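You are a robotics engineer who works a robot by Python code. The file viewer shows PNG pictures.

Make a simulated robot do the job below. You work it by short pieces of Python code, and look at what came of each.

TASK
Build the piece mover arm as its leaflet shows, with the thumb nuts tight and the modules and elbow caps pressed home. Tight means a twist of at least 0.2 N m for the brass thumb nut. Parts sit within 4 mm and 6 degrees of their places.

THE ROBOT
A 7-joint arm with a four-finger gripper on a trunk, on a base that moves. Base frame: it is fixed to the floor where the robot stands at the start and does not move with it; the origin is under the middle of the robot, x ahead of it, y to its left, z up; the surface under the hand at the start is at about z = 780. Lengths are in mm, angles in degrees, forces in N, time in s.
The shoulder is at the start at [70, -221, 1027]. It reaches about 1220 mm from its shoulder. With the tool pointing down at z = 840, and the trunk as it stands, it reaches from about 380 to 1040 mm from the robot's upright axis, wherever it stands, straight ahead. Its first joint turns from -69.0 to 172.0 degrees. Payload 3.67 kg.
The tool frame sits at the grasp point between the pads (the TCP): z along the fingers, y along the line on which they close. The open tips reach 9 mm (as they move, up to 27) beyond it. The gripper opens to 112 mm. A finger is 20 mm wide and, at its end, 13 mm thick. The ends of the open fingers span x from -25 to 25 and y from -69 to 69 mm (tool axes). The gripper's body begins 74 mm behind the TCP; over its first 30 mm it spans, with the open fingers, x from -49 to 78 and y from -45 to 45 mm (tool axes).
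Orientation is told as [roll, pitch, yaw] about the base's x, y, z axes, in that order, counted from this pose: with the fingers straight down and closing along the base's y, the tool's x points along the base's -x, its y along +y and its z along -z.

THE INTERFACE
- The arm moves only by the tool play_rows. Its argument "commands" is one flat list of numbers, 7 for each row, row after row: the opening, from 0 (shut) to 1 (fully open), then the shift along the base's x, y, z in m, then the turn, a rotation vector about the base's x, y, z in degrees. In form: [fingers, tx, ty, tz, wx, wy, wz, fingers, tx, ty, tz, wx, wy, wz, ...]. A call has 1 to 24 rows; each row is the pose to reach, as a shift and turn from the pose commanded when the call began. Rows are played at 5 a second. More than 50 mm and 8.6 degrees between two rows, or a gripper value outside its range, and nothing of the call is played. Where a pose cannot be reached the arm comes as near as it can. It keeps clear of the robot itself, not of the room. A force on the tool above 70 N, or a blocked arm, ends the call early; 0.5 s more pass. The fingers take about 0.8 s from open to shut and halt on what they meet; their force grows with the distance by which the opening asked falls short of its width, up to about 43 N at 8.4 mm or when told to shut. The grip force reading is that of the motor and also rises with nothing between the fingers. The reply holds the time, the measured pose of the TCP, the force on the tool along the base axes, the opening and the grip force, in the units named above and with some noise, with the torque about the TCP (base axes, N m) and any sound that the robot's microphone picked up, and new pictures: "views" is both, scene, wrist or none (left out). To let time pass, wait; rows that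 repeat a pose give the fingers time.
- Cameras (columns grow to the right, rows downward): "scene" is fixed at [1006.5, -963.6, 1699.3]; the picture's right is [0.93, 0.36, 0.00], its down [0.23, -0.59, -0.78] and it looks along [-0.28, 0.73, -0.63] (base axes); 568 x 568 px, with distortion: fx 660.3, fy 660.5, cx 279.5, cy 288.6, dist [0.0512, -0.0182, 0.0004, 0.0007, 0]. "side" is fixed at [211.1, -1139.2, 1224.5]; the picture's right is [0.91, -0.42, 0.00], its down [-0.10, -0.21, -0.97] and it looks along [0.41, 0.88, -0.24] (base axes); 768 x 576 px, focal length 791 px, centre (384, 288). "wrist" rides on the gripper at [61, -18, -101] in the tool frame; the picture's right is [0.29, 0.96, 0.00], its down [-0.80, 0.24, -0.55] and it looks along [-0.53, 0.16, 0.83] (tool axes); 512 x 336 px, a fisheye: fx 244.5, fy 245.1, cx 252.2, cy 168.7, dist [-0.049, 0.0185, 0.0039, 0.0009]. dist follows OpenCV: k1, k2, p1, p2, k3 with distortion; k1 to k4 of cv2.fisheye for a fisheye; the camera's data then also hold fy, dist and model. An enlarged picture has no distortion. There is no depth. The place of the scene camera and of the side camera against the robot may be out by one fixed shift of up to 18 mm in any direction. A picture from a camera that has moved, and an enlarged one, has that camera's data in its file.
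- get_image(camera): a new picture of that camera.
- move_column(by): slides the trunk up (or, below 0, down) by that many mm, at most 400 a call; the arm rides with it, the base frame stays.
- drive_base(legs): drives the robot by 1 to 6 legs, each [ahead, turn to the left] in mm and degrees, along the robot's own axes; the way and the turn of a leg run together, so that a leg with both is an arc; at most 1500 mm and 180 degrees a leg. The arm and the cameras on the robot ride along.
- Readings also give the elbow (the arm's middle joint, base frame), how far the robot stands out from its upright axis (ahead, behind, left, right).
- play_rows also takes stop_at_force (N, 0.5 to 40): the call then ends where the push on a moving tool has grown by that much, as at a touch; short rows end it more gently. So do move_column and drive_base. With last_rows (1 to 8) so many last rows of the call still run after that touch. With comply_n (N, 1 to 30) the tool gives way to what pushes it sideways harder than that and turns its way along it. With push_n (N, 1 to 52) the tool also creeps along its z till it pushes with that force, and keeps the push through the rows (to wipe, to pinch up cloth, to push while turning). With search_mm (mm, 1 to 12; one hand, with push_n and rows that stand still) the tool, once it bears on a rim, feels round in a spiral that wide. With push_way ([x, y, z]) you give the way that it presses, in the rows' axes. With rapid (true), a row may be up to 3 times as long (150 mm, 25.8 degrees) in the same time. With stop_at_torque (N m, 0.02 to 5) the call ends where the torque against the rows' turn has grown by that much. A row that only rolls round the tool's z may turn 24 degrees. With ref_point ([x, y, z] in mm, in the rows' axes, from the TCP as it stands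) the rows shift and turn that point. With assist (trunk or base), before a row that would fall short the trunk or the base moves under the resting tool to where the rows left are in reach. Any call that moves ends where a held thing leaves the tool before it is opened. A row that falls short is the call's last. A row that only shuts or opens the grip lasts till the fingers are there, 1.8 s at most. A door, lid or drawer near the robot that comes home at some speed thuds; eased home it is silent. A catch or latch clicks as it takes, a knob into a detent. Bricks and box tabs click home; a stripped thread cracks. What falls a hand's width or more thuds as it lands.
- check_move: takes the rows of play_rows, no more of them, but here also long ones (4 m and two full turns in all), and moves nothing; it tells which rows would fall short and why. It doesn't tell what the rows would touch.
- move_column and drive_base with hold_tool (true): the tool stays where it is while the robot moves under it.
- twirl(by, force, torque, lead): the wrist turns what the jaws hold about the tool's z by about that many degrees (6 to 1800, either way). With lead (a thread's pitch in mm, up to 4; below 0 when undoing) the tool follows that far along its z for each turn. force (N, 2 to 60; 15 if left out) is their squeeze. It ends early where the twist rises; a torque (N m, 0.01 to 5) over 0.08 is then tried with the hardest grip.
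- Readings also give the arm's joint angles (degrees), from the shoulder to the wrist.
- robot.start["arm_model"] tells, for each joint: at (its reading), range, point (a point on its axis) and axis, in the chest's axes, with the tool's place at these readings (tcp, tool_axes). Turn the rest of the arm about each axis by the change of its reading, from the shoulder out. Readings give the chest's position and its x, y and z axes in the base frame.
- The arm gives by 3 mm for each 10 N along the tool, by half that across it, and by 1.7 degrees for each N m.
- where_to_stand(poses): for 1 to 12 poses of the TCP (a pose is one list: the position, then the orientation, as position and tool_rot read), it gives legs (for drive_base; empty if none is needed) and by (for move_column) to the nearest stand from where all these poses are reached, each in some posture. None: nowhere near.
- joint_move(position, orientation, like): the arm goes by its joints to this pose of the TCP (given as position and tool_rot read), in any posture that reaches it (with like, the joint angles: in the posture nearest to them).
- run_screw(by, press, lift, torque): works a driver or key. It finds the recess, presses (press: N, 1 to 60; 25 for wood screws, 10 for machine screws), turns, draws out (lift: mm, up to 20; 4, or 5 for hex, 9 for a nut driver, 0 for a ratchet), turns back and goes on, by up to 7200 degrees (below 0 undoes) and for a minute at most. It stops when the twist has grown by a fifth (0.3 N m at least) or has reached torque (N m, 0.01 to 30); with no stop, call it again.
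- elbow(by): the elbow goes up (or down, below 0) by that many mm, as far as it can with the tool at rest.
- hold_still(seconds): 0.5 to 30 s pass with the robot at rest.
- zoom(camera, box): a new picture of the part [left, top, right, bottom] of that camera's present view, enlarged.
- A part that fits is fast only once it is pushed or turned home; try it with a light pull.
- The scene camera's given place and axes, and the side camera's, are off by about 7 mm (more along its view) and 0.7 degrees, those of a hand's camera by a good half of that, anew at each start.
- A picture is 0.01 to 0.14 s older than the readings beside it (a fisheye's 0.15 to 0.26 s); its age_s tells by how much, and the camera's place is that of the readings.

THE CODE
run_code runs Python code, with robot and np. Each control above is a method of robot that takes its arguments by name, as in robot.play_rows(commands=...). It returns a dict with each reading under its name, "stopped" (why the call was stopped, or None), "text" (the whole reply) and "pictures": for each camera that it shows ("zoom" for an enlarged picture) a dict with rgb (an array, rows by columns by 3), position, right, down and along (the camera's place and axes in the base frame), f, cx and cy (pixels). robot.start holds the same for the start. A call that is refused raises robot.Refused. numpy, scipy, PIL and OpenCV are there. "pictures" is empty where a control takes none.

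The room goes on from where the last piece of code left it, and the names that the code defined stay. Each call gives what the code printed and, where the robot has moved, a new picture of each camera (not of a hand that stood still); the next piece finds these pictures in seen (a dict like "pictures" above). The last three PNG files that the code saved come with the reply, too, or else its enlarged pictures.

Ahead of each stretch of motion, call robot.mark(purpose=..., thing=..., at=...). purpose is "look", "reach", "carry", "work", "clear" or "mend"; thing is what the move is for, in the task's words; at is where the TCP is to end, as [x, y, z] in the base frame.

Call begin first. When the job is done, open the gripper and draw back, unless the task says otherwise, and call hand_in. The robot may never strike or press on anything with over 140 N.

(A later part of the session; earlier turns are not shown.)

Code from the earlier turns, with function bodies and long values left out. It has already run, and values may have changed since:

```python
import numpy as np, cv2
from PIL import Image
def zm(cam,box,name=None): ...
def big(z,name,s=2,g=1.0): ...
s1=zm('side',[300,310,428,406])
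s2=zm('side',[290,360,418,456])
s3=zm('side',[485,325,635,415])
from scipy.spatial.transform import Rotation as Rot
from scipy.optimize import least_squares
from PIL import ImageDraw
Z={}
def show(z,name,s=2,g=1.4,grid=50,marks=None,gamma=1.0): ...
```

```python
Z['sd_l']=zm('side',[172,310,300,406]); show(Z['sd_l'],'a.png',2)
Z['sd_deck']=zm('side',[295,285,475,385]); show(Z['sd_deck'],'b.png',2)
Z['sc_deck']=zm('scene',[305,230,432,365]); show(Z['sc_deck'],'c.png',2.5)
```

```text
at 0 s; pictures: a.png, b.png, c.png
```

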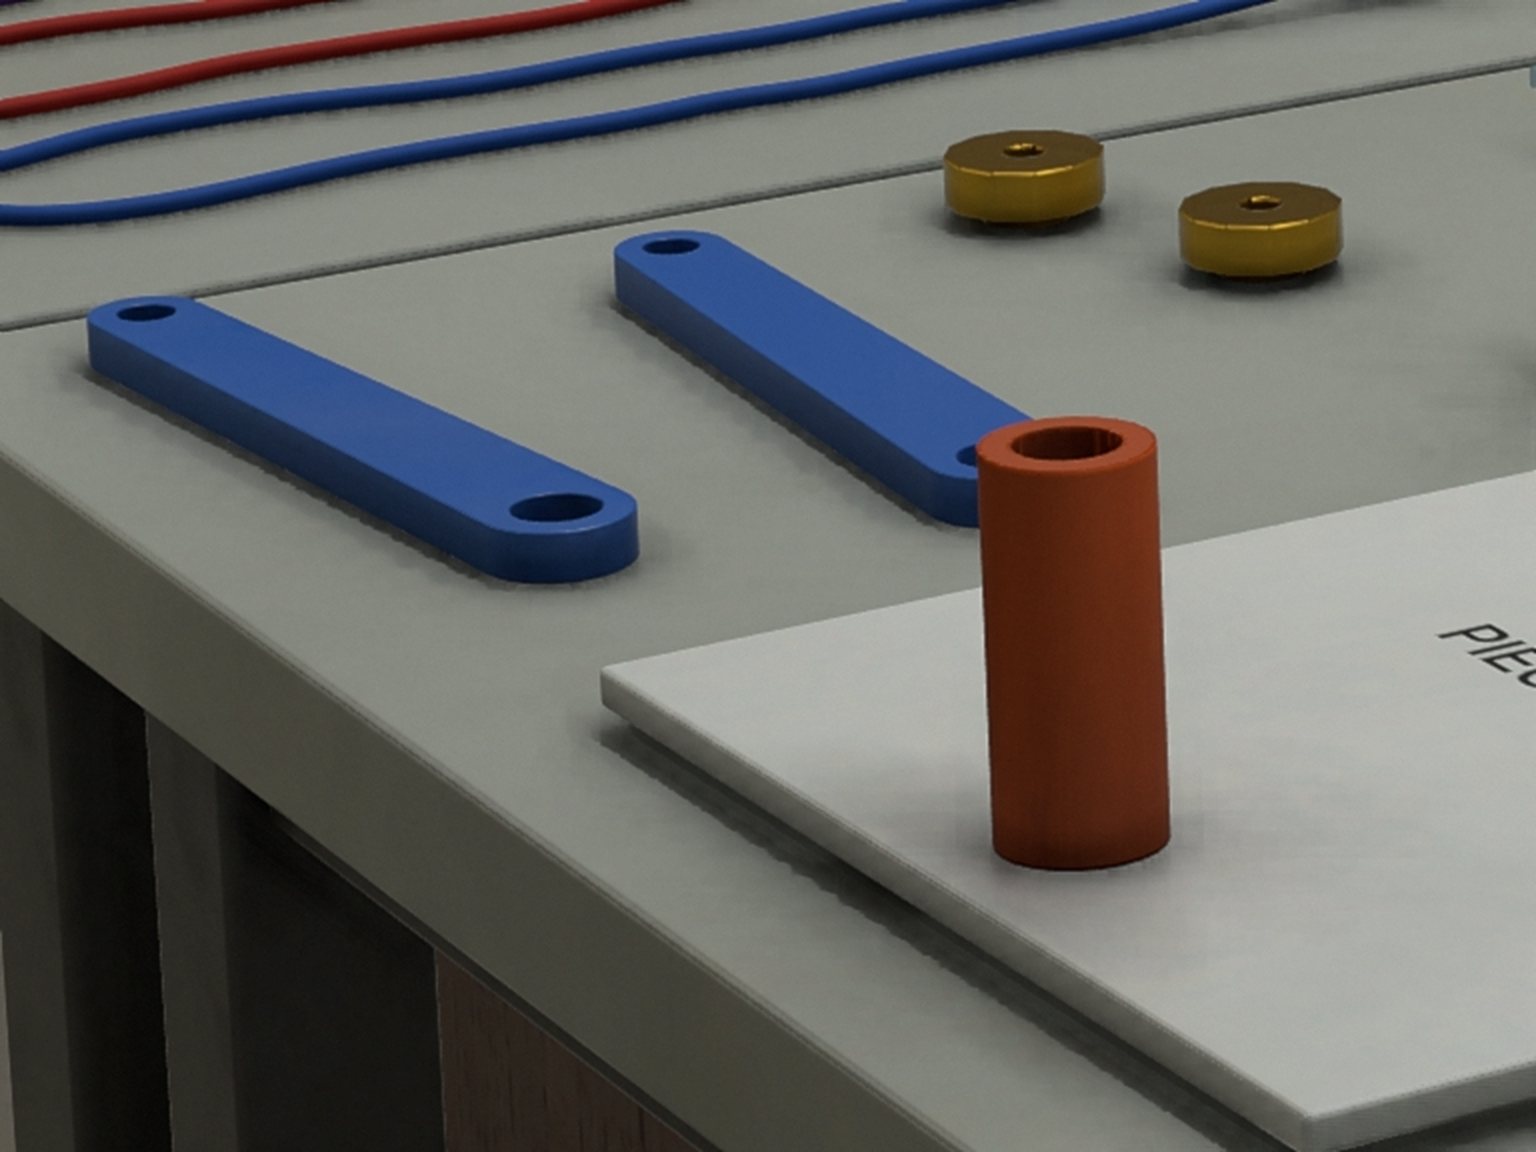

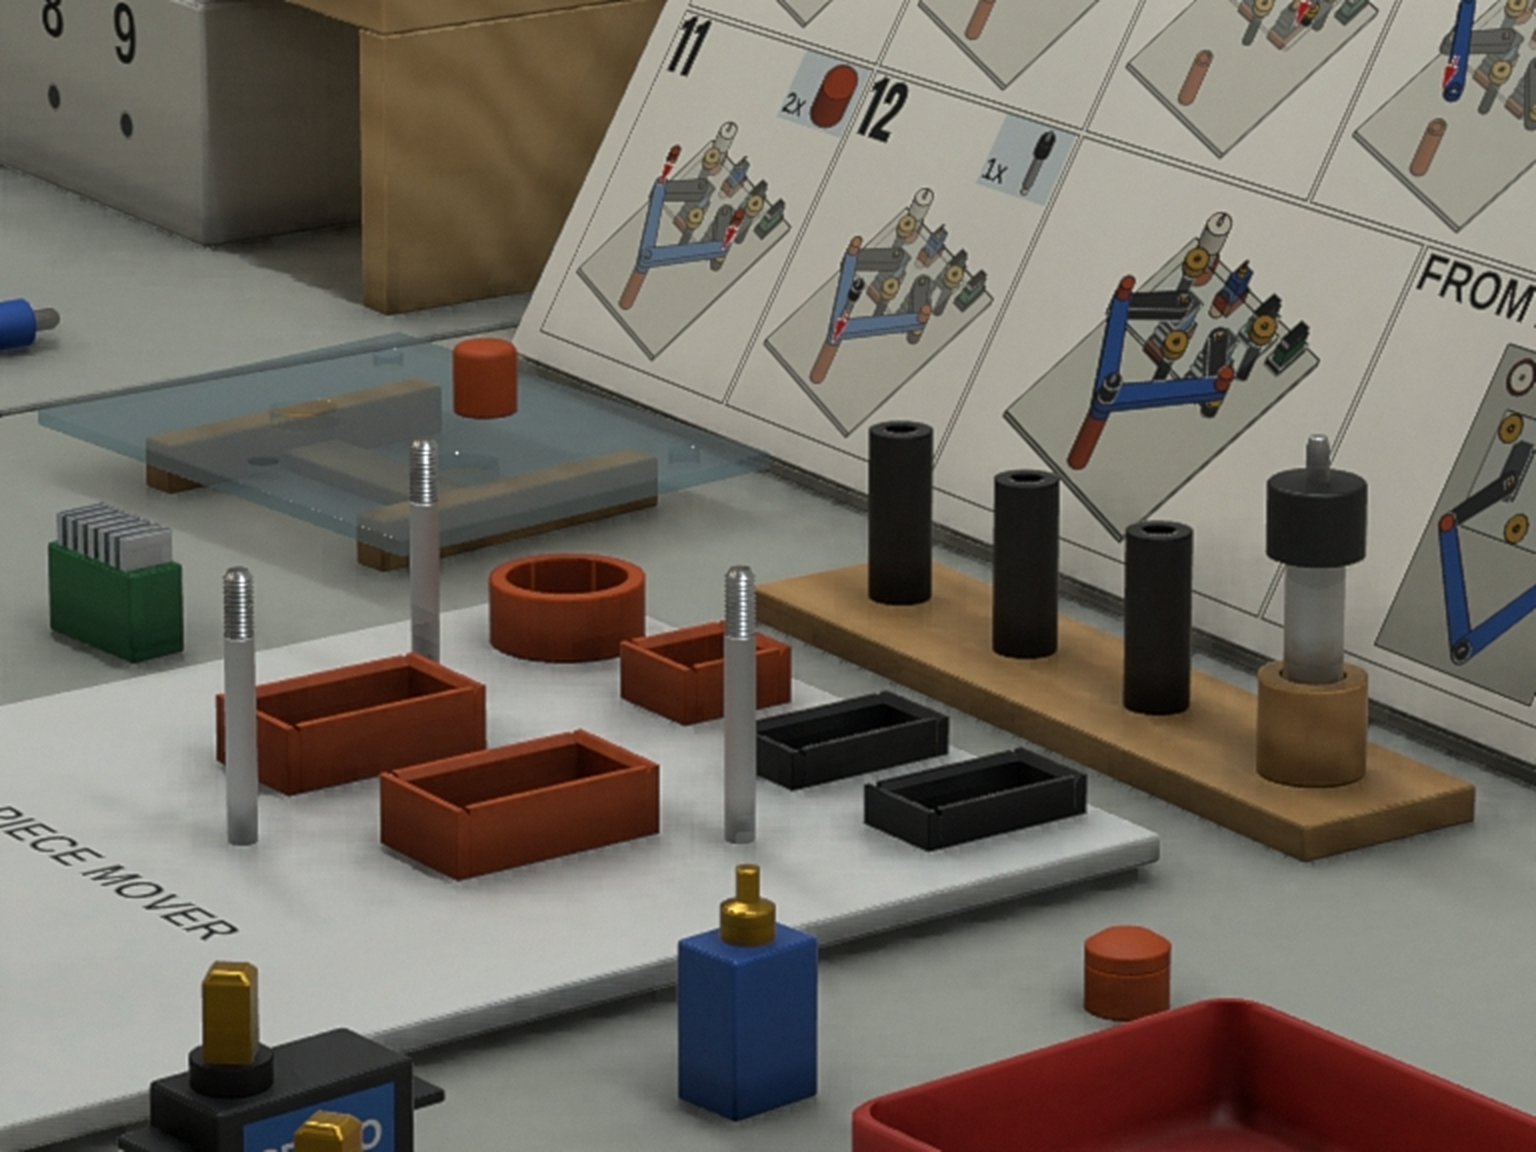

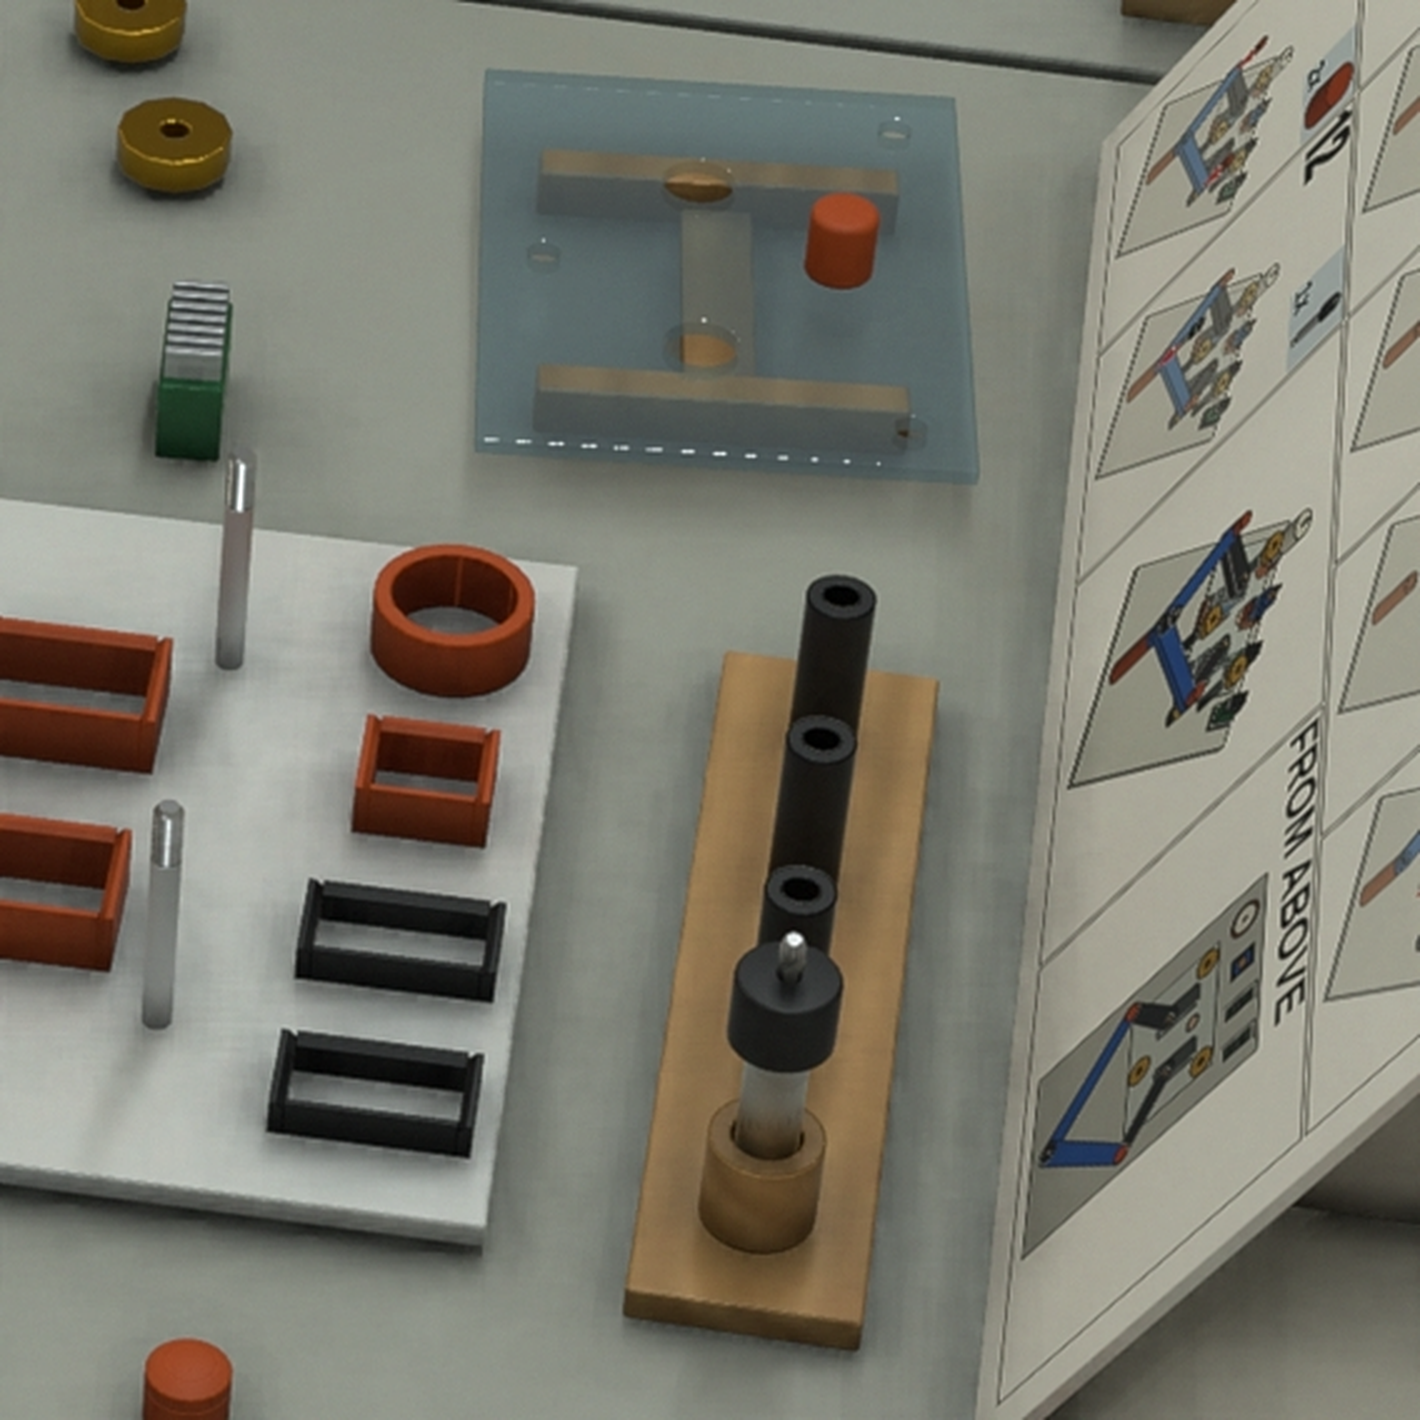

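```python
def cam_of(z):
    p=z['position']
    if abs(p[0]-1006.5)<.2 and abs(p[1]+963.6)<.2: return 'scene'
    if abs(p[0]-211.1)<.2 and abs(p[1]+1139.2)<.2: return 'side'
    return 'wrist'
def Rnom(z):
    M=np.array([z['right'],z['down'],z['along']]).T
    u,_,vt=np.linalg.svd(M); return u@vt
CORR={'scene':np.zeros(6),'side':np.zeros(6),'wrist':np.zeros(6)}
def campose(z,corr=None):
    c=(corr or CORR)[cam_of(z)]
    R=Rnom(z)
    return z['position']+R@c[:3], R@Rot.from_rotvec(np.radians(c[3:])).as_matrix()
def proj(z,P,corr=None):
    p,R=campose(z,corr); q=(np.asarray(P,float)-p)@R
    return np.stack([z['cx']+z['f']*q[...,0]/q[...,2], z['cy']+z['f']*q[...,1]/q[...,2]],-1)
def ray(z,u,v,s=1):
    p,R=campose(z); d=R@np.array([(u/s-z['cx'])/z['f'],(v/s-z['cy'])/z['f'],1]); return p,d/np.linalg.norm(d)
def onz(z,u,v,s,h):
    p,d=ray(z,u,v,s); return p+d*(h-p[2])/d[2]
def tri(obs):
    A=np.zeros((3,3));b=np.zeros(3);rs=[]
    for z,u,v,s in obs:
        p,d=ray(z,u,v,s); M=np.eye(3)-np.outer(d,d); A+=M;b+=M@p; rs.append((p,M))
    X=np.linalg.solve(A,b); return X,[round(float(np.linalg.norm(M@(X-p))),2) for p,M in rs]
OBS=[]
def add(key,s,**pts):
    for n,(u,v) in pts.items(): OBS.append((key,n,u/s,v/s))
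add('s1',2,pFt=(275,290),pFb=(281,670),pLt=(535,108),pRt=(980,288),pRb=(980,668),sR0=(585,728),sR1=(867,660),sL0=(347,608),sm0=(903,509),sm1=(1053,475),b10=(1056,600),b11=(1273,548),b20=(1247,686),b21=(1467,632),ring=(738,298),sp1=(1207,93),sp2=(1383,162),valve=(991,709))
add('sc_base',2.5,pFt=(192,342),pFb=(187,638),pLt=(805,167),pRt=(702,668),pRb=(684,968),sR0=(282,859),sR1=(618,902),sL0=(352,580),sL1=(678,620),sm0=(962,703),sm1=(1151,726),b10=(881,911),b11=(1162,946),b20=(841,1129),b21=(1130,1167),c10=(1149,1267),c11=(1282,328),ring=(1107,367),valve=(99,1187))
add('sc_l',2.5,l1s=(499,133),l1b=(422,501),l2s=(883,218),l2b=(738,588),n1=(1213,221),n2=(1265,373),tube=(181,819),c01=(205,707))
add('sd_l',2,l1s=(146,313),l1b=(556,507),l2s=(671,246),n1=(1023,149),n2=(1260,202),tube=(1066,443),c01=(601,668),c00=(1306,1121))
add('sc_servo',2.5,c00=(577,207),svAs=(638,308),svBs=(321,648),svA0=(573,672),svB0=(251,998),svB1=(538,1082))
add('s2',2,svAs=(383,250),svBs=(522,462),svB0=(481,994),svB1=(810,930))
add('w0',3,c00=(118,289),c01=(845,364),c11=(912,1167),tube=(392,424),l1b=(1087,490),l1s=(1502,491),l2b=(1039,704),l2s=(1410,756),n2=(1263,969),n1=(1399,939),ring=(819,1130),pLt=(727,1086),sp1=(786,1316),sp2=(675,1307),knob=(1157,1304))
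add('sd_deck',2,c10=(1159,838),sp1=(901,429),sp2=(1026,478),sp3=(1159,529),pen=(1318,437),knob=(485,347),cap1=(1127,933),st0=(1307,861),st1=(1474,820))
add('sc_deck',2.5,c10=(486,1227),sp1=(841,595),sp2=(821,738),sp3=(801,888),pen=(793,939),knob=(845,214),cap1=(188,1365),st0=(623,1315),st1=(858,1350))
add('s3',2,n3=(135,591),mot=(908,260),ckPp=(1156,319),ckPh=(1360,546),ckYp=(800,647),ckYh=(1094,696),burnt=(502,305),m20=(143,826),m21=(339,806),cap2=(262,823))
add('sc_r',2.5,n3=(780,294),ckYp=(846,965),burnt=(1199,275),m20=(326,625),m21=(561,731),cap2=(210,768))
add('sc_rr',2,mot=(411,326),ckPp=(997,446),ckPh=(805,839),ckYh=(174,858))
def BA(verbose=True,extra=None):
    global CORR,PT
    from collections import Counter
    names=sorted({n for k,n,u,v in OBS if len({(cam_of(Z[k2]),tuple(Z[k2]['position'])) for k2,n2,_,_ in OBS if n2==n})>1})
    ob=[o for o in OBS if o[1] in names]
    X0=[tri([(Z[k],u,v,1) for k,n2,u,v in ob if n2==n])[0] for n in names]
    idx={n:i for i,n in enumerate(names)}
    def un(x): return {'scene':x[:6],'side':x[6:12],'wrist':x[12:18]},x[18:].reshape(-1,3)
    def res(x):
        c,X=un(x); r=[]
        for k,n,u,v in ob: r+=list((proj(Z[k],X[idx[n]],c)-[u,v])/0.7)
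        for cn,sp,sr in (('scene',12,.6),('side',12,.6),('wrist',3,.35)): r+=list(c[cn][:3]/sp)+list(c[cn][3:]/sr)
        if extra: r+=extra(c,{n:X[i] for n,i in idx.items()})
        return np.array(r)
    s=least_squares(res,np.r_[CORR['scene'],CORR['side'],CORR['wrist'],np.ravel(X0)],loss='soft_l1')
    CORR,X=un(s.x); PT={n:X[i] for n,i in idx.items()}
    r=res(s.x)[:2*len(ob)].reshape(-1,2)*.7
    if verbose:
        print({k:v.round(2) for k,v in CORR.items()}, 'rms',np.sqrt((r**2).mean()).round(2))
        print([(o[0],o[1],q.round(1)) for o,q in zip(ob,r) if np.abs(q).max()>1.3])
def flat(c,P):
    r=[]
    for grp in (['c00','c01','c10','c11','sR0','sR1','sL0','sm0','sm1','b10','b11','b20','b21'],['svB0','svB1','m20','m21','st0','st1'],['n1','n2','n3'],['l1s','l1b','l2s','l2b'],['pFt','pLt','pRt']):
        zs=np.array([P[g][2] for g in grp]); r+=list((zs-zs.mean())/0.3)
    return r
np.set_printoptions(suppress=True,linewidth=160)
BA(extra=flat)
for n in PT: print(n,PT[n].round(1))
```

```text
{'scene': array([ 3.53, -2.04, -2.35, -0.47,  0.17, -0.53]), 'side': array([-2.79, -0.89,  2.  , -0.23, -0.35, -0.13]), 'wrist': array([-0.2 , -0.26,  0.08,  0.21, -0.06,  0.2 ])} rms 0.32
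[('sc_r', 'cap2', array([-0.2, -2.5]))]
b10 [744.   12.4 787.2]
b11 [781.9  20.2 787.1]
b20 [752.6 -31.  787.3]
b21 [790.6 -23.2 787.1]
burnt [ 931.5 -138.4  835.5]
c00 [522.4 -95.2 786.4]
c01 [483.1 101.6 786.8]
c10 [798.4 -39.6 786.3]
c11 [758.9 156.6 786.9]
cap1 [759.7 -99.6 792.3]
cap2 [ 837.3 -217.   792.8]
ckPh [1067.9 -182.1  789.9]
ckPp [1082.1 -113.4  805.7]
ckYh [ 985.3 -218.9  789.9]
ckYp [ 916.7 -235.5  813.9]
knob [784.4 270.  809. ]
l1b [494.2 175.8 785.9]
l1s [458.5 296.6 785.8]
l2b [559.8 173.1 785.8]
l2s [541.  297.6 785.8]
m20 [ 841.3 -179.9  778.6]
m21 [ 872.3 -185.3  778.6]
mot [ 998.3 -152.8  838.3]
n1 [603.7 316.5 789.2]
n2 [629.9 271.7 789.1]
n3 [ 879.8 -116.8  789. ]
pFb [634.6  29.9 787.3]
pFt [634.8  29.7 841.8]
pLt [700.8  99.2 841.6]
pRb [722.6  -8.8 787.2]
pRt [722.6  -8.9 841.8]
pen [844.7 -16.3 855.3]
ring [741.8 121.1 801.1]
sL0 [652.1  50.5 787.3]
sR0 [663.9  -8.8 787.2]
sR1 [709.8   0.6 787.1]
sm0 [740.9  58.2 787.1]
sm1 [767.2  63.4 787.2]
sp1 [820.6 122.5 823.6]
sp2 [828.3  78.1 823.5]
sp3 [836.2  33.7 823.7]
st0 [827.8 -45.1 778.7]
st1 [870.6 -36.8 778.4]
svAs [ 564.2 -155.9  835.4]
svB0 [ 545.4 -234.7  778.9]
svB1 [ 584.8 -233.7  778.6]
svBs [ 554.9 -225.   835.8]
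tube [524.    7.6 841.8]
valve [ 677.3 -111.7  821.5]
at 0 s; pictures: none, as the robot has not moved
```

```python
def unit(v): v=np.asarray(v,float); return v/np.linalg.norm(v)
def plateframe():
    global PO,PA,PR
    C=[PT[k] for k in ('c00','c01','c10','c11')]
    PO=np.mean(C,0); d=(C[2]-C[0]+C[3]-C[1]); e=(C[1]-C[0]+C[3]-C[2])
    PA=np.degrees(np.arctan2(d[1]-e[0],d[0]+e[1])); PR=Rot.from_euler('z',PA,degrees=True).as_matrix()
    PO[2]=np.mean([PT[k][2] for k in ('sR0','sR1','sL0','sm0','sm1','b10','b11','b20','b21')])
plateframe(); print(PO,PA)
def toP(X): return (np.asarray(X)-PO)@PR
def frP(x): return PO+PR@np.asarray(x,float)
for n in PT: print(n,toP(PT[n]).round(1),end='; ')
print()
h=PO[2]
print('sR -x+y',toP(onz(Z['s1'],476,678,2,h)),'sm',toP(onz(Z['s1'],813,471,2,h)),'b2',toP(onz(Z['s1'],1156,645,2,h)))
def T(a,b,ka='s1',sa=2,kb='sc_base',sb=2.5): return tri([(Z[ka],*a,sa),(Z[kb],*b,sb)])
for nm,a,b in (('sRtop +x-y',(867,563),(622,827)),('sRtop+x+y',(754,516),(649,701)),('sRtop-x+y',(476,576),(316,660)),('smtop+x-y',(1053,397),(1159,658)),('smtop-x+y',(812,391),(985,538)),('b2top+x-y',(1468,579),(1133,1125)),('b2top+x+y',(1374,541),(1149,1020)),('b2top-x+y',(1155,590),(864,984)),('thread',(277,387),(190,420))):
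    X,e=T(a,b); print(nm,toP(X).round(1),e)
def width(k,s,px,X): 
    p,R=campose(Z[k]); return px/s/Z[k]['f']*((X-p)@R)[2]
print('post d',width('s1',2,43,PT['pFt']),'ring od',width('s1',2,219,PT['ring']),'ring id',width('s1',2,172,PT['ring']),'spacer',width('s1',2,90,PT['sp1']),'sp id',width('s1',2,51,PT['sp1']))
print('tube',width('sd_l',2,182,PT['tube']),width('sd_l',2,113,PT['tube']),'link big',width('sd_l',2,93,PT['l1b']),'small',width('sd_l',2,58,PT['l1s']),'w',width('sd_l',2,163,PT['l1b']),width('sd_l',2,116,PT['l1s']),'nut',width('sd_l',2,164,PT['n2']))
print('motor',width('s3',2,176,PT['mot'])*.97,width('s3',2,161,PT['mot'])*.97,'cap',width('s3',2,112,PT['cap2']),'pin',width('s3',2,57,PT['ckYp']),'collar',width('s3',2,121,PT['ckYp']))
print('pen head',width('sd_deck',2,100,PT['pen']),'shaft',width('sd_deck',2,59,PT['pen']),'knob',width('sd_deck',2,64,PT['knob']))
```

```text
[640.67578774  30.8307842  787.17612358] 11.335519159579496
b10 [ 97.7 -38.4   0. ]; b11 [136.4 -38.1  -0. ]; b20 [ 97.6 -82.7   0.1]; b21 [136.4 -82.4  -0.1]; burnt [ 251.9 -223.1   48.3]; c00 [-140.8 -100.3   -0.7]; c01 [-140.6  100.3   -0.4]; c10 [ 140.8 -100.    -0.9]; c11 [140.6 100.   -0.2]; cap1 [  91.1 -151.3    5.1]; cap2 [ 144.  -281.7    5.6]; ckPh [ 377.  -292.8    2.7]; ckPp [ 404.5 -228.2   18.5]; ckYh [ 288.8 -312.6    2.7]; ckYp [ 218.2 -315.4   26.7]; knob [187.9 206.3  21.8]; l1b [-115.2  170.9   -1.2]; l1s [-126.4  296.4   -1.4]; l2b [-51.3 155.4  -1.3]; l2s [-45.3 281.2  -1.3]; m20 [ 155.3 -246.1   -8.6]; m21 [ 184.6 -257.4   -8.6]; mot [ 314.6 -250.3   51.1]; n1 [ 19.9 287.4   2. ]; n2 [ 36.8 238.3   1.9]; n3 [ 205.5 -191.8    1.8]; pFb [-6.1  0.3  0.1]; pFt [-6.   0.  54.7]; pLt [72.4 55.2 54.4]; pRb [ 72.6 -54.9  -0. ]; pRt [ 72.6 -55.1  54.6]; pen [190.8 -86.3  68.1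]; ring [116.9  68.6  14. ]; sL0 [15.  17.   0.1]; sR0 [ 15.  -43.4   0. ]; sR1 [ 61.8 -43.2  -0. ]; sm0 [103.7   7.1  -0. ]; sm1 [130.4   7.   -0. ]; sp1 [194.5  54.6  36.4]; sp2 [193.3   9.5  36.4]; sp3 [192.3 -35.7  36.5]; st0 [ 168.6 -111.2   -8.5]; st1 [ 212.2 -111.5   -8.7]; svAs [-111.7 -168.1   48.3]; svB0 [-145.6 -241.6   -8.3]; svB1 [-106.8 -248.4   -8.6]; svBs [-134.4 -234.    48.7]; tube [-119.     0.1   54.6]; valve [   7.9 -147.    34.3]; 
sR -x+y [ 14.06134785 -17.86728565   0.        ] sm [103.12421484  29.16662777   0.        ] b2 [ 97.87945955 -61.61890647   0.        ]
sRtop +x-y [ 61.8 -43.4  14.1] [0.08, 0.08]
sRtop+x+y [ 61.7 -16.   13.4] [0.08, 0.08]
sRtop-x+y [ 15.  -16.9  14.2] [0.11, 0.11]
smtop+x-y [130.6   7.5  12. ] [0.24, 0.24]
smtop-x+y [103.6  29.7  11.9] [0.22, 0.22]
b2top+x-y [136.3 -82.7   7.8] [0.02, 0.02]
b2top+x+y [136.3 -61.5   7.5] [0.04, 0.04]
b2top-x+y [ 97.6 -61.9   8. ] [0.2, 0.2]
thread [-6.1 -0.3 40.9] [0.17, 0.17]
post d 5.853857358118179 ring od 32.89871402466199 ring id 25.838259416629505 spacer 13.783779511407017 sp id 7.81080838979731
tube 23.54341874635409 14.617617133725341 link big 13.49671013715408 small 8.98044002645811 w 23.655524218882956 17.96088005291622 nut 26.198752028087874
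motor 26.96296433637437 24.664984421342467 cap 16.154457686479283 pin 8.29736469270809 collar 17.613703996801384
pen head 19.754576197631973 shaft 11.655199956602864 knob 14.910965320091233
at 0 s; pictures: none, as the robot has not moved
```

```python
TZ=778.6
def ang(a,b): d=np.asarray(b)-np.asarray(a); return round(float(np.degrees(np.arctan2(d[1],d[0]))),2), round(float(np.hypot(d[0],d[1])),1)
v=[onz(Z['s1'],*q,2,TZ) for q in ((894,1031),(974,1067),(1089,1029))]
print('valve',np.round(v,1),ang(v[1],v[2]),ang(v[1],v[0]),(v[0]+v[2])/2)
Z['sc_valve']=zm('scene',[245,315,340,410]); show(Z['sc_valve'],'a.png',2)
print('mod2',ang(PT['m20'],PT['m21']))
m=[onz(Z['s1'],*q,2,TZ) for q in ((10,374),(127,421),(198,405))]; print('mod1',np.round(m,1),ang(m[1],m[0]),ang(m[1],m[2]))
print('svB',ang(PT['svB0'],PT['svB1']))
a0=onz(Z['sc_servo'],572,672,2.5,TZ);a1=onz(Z['sc_servo'],875,697,2.5,TZ); print('svA',a0,a1,ang(a0,a1))
cur=np.array(robot.start['position'])
for nm,p,yaw in (('valve',[677,-112,815],20),('motor',[998,-153,835],0),('motor hi',[998,-153,920],0),('crankP',[1073,-160,806],79),('crankP',[1073,-160,806],-101),('crankP hi',[1073,-160,880],79),('crankY',[960,-225,806],14),('crankY',[960,-225,806],-166),('link',[476,236,806],106),('link',[476,236,806],-74),('deck',[784,270,820],20),('tube',[524,8,900],11)):
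    r=robot.check_move(commands=[0.5,*((np.array(p)-cur)/1000),0,0,yaw]); print(nm,yaw,r['text'].replace('\n',' | '))
```

```text
valve [[ 666.  -107.   778.6]
 [ 670.2 -122.2  778.6]
 [ 688.7 -116.6  778.6]] (16.85, 19.4) (105.38, 15.8) [ 677.37037743 -111.78912877  778.6       ]
mod2 (-9.83, 31.5)
mod1 [[652.7 198.5 778.6]
 [661.2 168.8 778.6]
 [673.7 171.8 778.6]] (106.13, 30.8) (13.37, 12.8)
svB (1.43, 39.4)
svA [ 557.09339778 -168.01521541  778.6       ] [ 595.48302459 -157.37985113  778.6       ] (15.48, 39.8)
valve 20 every row is in reach
motor 0 every row is in reach
motor hi 0 every row is in reach
crankP 79 would fall short: row 1 (row 1: joint 7 at its end (1 is at the shoulder); short by 285.0 mm and 30.0 degrees; another posture of the arm reaches the last pose; with assist the robot looks for a place from which the rows are in reach)
crankP -101 every row is in reach
crankP hi 79 would fall short: row 1 (row 1: joint 7 at its end (1 is at the shoulder); short by 277.0 mm and 30.0 degrees; the last pose is in reach with the trunk moved by 50.0 mm; with assist the robot looks for a place from which the rows are in reach)
crankY 14 every row is in reach
crankY -166 every row is in reach
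link 106 would fall short: row 1 (row 1: joint 7 at its end (1 is at the shoulder); short by 15.0 mm and 6.0 degrees; another posture of the arm reaches the last pose; with assist the robot looks for a place from which the rows are in reach)
link -74 every row is in reach
deck 20 every row is in reach
tube 11 every row is in reach
at 0 s; pictures: scene, wrist, side, a.png
```

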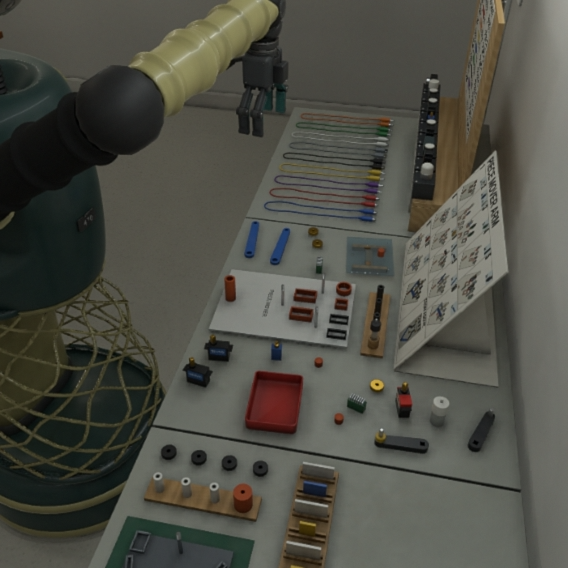

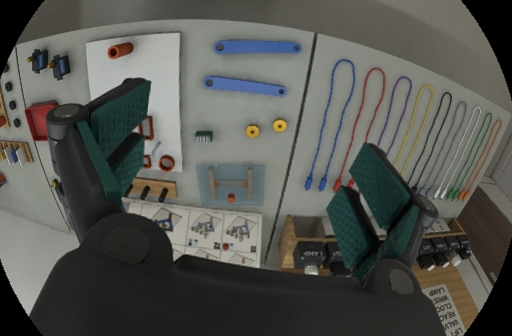

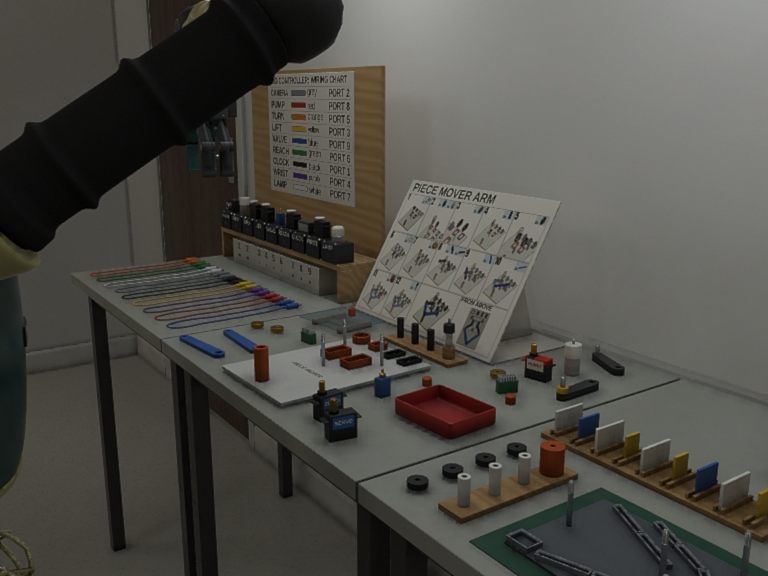

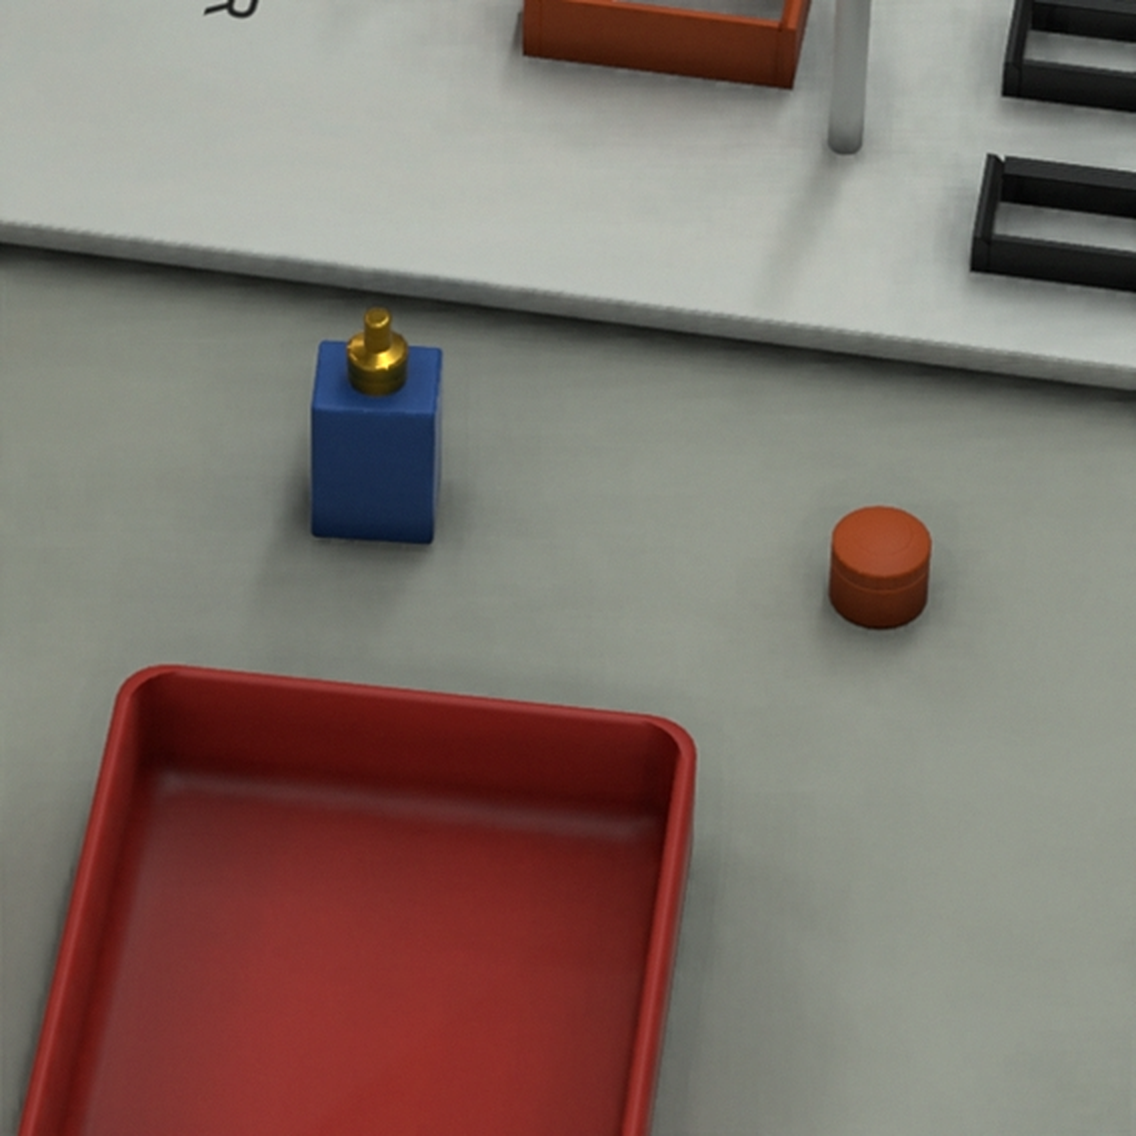

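```python
D0=np.diag([-1.,1,-1])
def Rtool(rpy): return Rot.from_euler('xyz',rpy,degrees=True).as_matrix()@D0
ST={'cmd':np.array(robot.start['position'],float),'yaw':0.0,'open':112.0,'last':robot.start}
LOG=[]
def brief(r):
    print('t',r['t'],'pos',r['position'],'rot',r['tool_rot'],'F',r['contact_force'],'T',r['wrist_torque'],'open',r['opening'],'gf',r['gripper_force'],'j7',r['joint angles'][6],'stop',r['stopped'])
    known=('t:','position','tool_rot','contact_force','wrist_torque','opening','gripper_force','joint angles','elbow','trunk travel','robot x','stands out','chest','at ')
    ex=[l for l in r['text'].split('\n') if not l.startswith(known)]
    if ex: print('   ',ex)
def path_rows(wps,v=45,w=8,round_r=25,ease=True):
    # wps: list of (x,y,z,yaw,open_mm); returns absolute rows along a path with rounded corners
    P=[np.r_[ST['cmd'],ST['yaw'],ST['open']]]+[np.array(q,float) for q in wps]
    pts=[P[0]]
    for i in range(1,len(P)-1):
        a,b,c=P[i-1],P[i],P[i+1]
        la=max(np.linalg.norm((a-b)[:3]),1e-6); lc=max(np.linalg.norm((c-b)[:3]),1e-6)
        ra=min(round_r,la*.5); rc=min(round_r,lc*.5)
        s=b+(a-b)*ra/la; e=b+(c-b)*rc/lc
        pts+=[(1-t)**2*s+2*t*(1-t)*b+t*t*e for t in np.linspace(0,1,12)]
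    pts.append(P[-1]); pts=np.array(pts)
    d=np.diff(pts,axis=0); cost=np.maximum(np.linalg.norm(d[:,:3],axis=1)/v,np.abs(d[:,3])/w)+1e-6
    S=np.r_[0,np.cumsum(cost)]; L=S[-1]
    if ease:
        n=int(np.ceil(L+1.2)); sp=np.ones(n)
        if n>=3: sp[0]=.5; sp[-1]=.3
        if n>=6: sp[-2]=.75; 
        while sp.sum()<L: sp=np.insert(sp,len(sp)//2,1.)
    else: sp=np.ones(max(1,int(np.ceil(L-1e-4))))
    ss=np.cumsum(sp)/sp.sum()*L
    return np.array([[np.interp(s,S,pts[:,k]) for k in range(5)] for s in ss])
def play(rows,quiet=False,**kw):
    rows=np.atleast_2d(np.array(rows,float)); r=None
    for i in range(0,len(rows),24):
        ch=rows[i:i+24]; cmd=[]
        for q in ch: cmd+=[float(np.clip(q[4]/112,0,1)),*map(float,(q[:3]-ST['cmd'])/1000),0.,0.,float(q[3]-ST['yaw'])]
        r=robot.play_rows(commands=cmd,**kw); ST['last']=r
        ST['open']=ch[-1][4]
        if r['stopped'] or 'push_n' in kw or 'comply_n' in kw:
            ST['cmd']=np.array(r['position'],float); ST['yaw']+= (r['tool_rot'][2]-ST['yaw']+180)%360-180
            LOG.append((ST['cmd'].copy(),ST['yaw'],r)); break
        ST['cmd']=ch[-1][:3].copy(); ST['yaw']=ch[-1][3]; LOG.append((ST['cmd'].copy(),ST['yaw'],r))
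    if not quiet: brief(r)
    return r
def go(*wps,v=45,w=8,round_r=25,ease=True,**kw): return play(path_rows(wps,v,w,round_r,ease),**kw)
def mark(p,thing,at): robot.mark(purpose=p,thing=thing,at=[round(float(a),1) for a in at[:3]])
for k in Z: Z[k].setdefault('tool',(np.array(robot.start['position']),np.array(robot.start['tool_rot']),robot.start['opening']))
mark('reach','blue valve',[677,-112,875])
r=go((660,-80,930,15,40),(677.3,-111.8,875,16.5,36),round_r=60,views='wrist')
print(r['text']); print(r['pictures']['wrist']['position'])
```

```text
t 2.9 pos [677.7, -111.5, 875.8] rot [-0.2, 0.2, 16.4] F [-0.5, 0.2, 0.5] T [-0.02, 0.02, -0.01] open 35.9 gf 0.1 j7 -128.2 stop None
    ["joints allow a turn about the tool's z of: [340.0, -40.0]"]
t: 2.9
position: [677.7, -111.5, 875.8]
tool_rot: [-0.2, 0.2, 16.4]
contact_force: [-0.5, 0.2, 0.5]
wrist_torque: [-0.02, 0.02, -0.01]
opening: 35.9
gripper_force: 0.1
joint angles: [106.6, 41.7, 77.4, 111.9, 100.9, 84.4, -128.2]
elbow: [466.0, -539.4, 1140.7]
joints allow a turn about the tool's z of: [340.0, -40.0]
trunk travel left (down, up): [-475.0, 365.0]
robot x, y, heading: [1.2, -3.2, -0.0]
stands out: [732.0, 280.0, 300.0, 626.0]
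chest position: [0.1, 1.1, 1028.8]
chest axes: [[1.0, -0.0001, -0.0002], [0.0001, 1.0, 0.0003], [0.0002, -0.0003, 1.0]]
[ 623.6 -146.6  975.9]
at 3 s; pictures: scene, wrist, side
```

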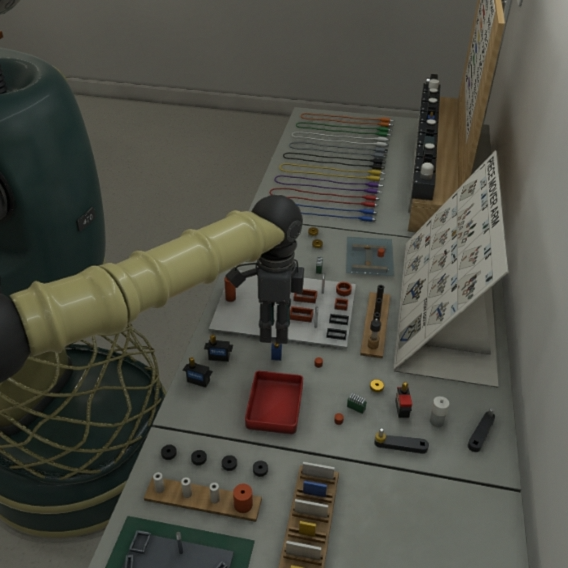

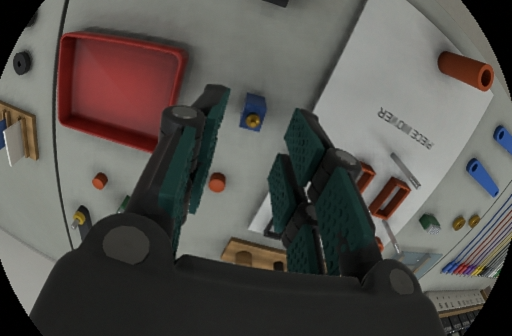

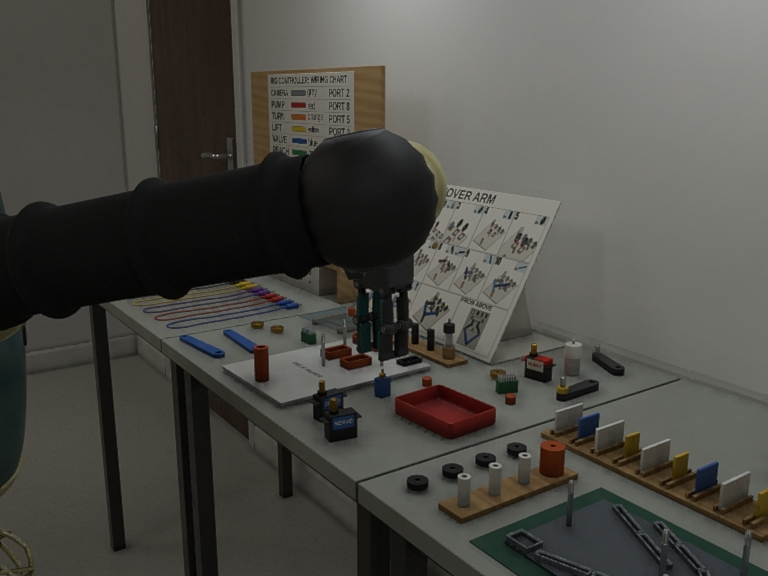

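```python
def snap(key,cam,box):
    z=zm(cam,[int(round(b)) for b in box]); r=ST['last']
    z['tool']=(np.array(r['position']),np.array(r['tool_rot']),r['opening']); z['cmd']=(ST['cmd'].copy(),ST['yaw']); Z[key]=z; return z
FULL={k:robot.start['pictures'][k] for k in ('scene','side')}
def snapat(key,cam,P,half=48):
    uv=proj(FULL[cam],P)
    if cam=='side': return snap(key,cam,[uv[0]-half*4/3,uv[1]-half,uv[0]+half*4/3,uv[1]+half])
    return snap(key,cam,[uv[0]-half,uv[1]-half,uv[0]+half,uv[1]+half])
show(snapat('h1sc','scene',[677,-112,850]),'a.png',2,2.0,gamma=.8)
show(snapat('h1sd','side',[677,-112,850]),'b.png',2,2.0,gamma=.8)
show(snap('h1w','wrist',[190,70,430,250]),'c.png',3,1.4)
```

```text
at 3 s; pictures: a.png, b.png, c.png
```

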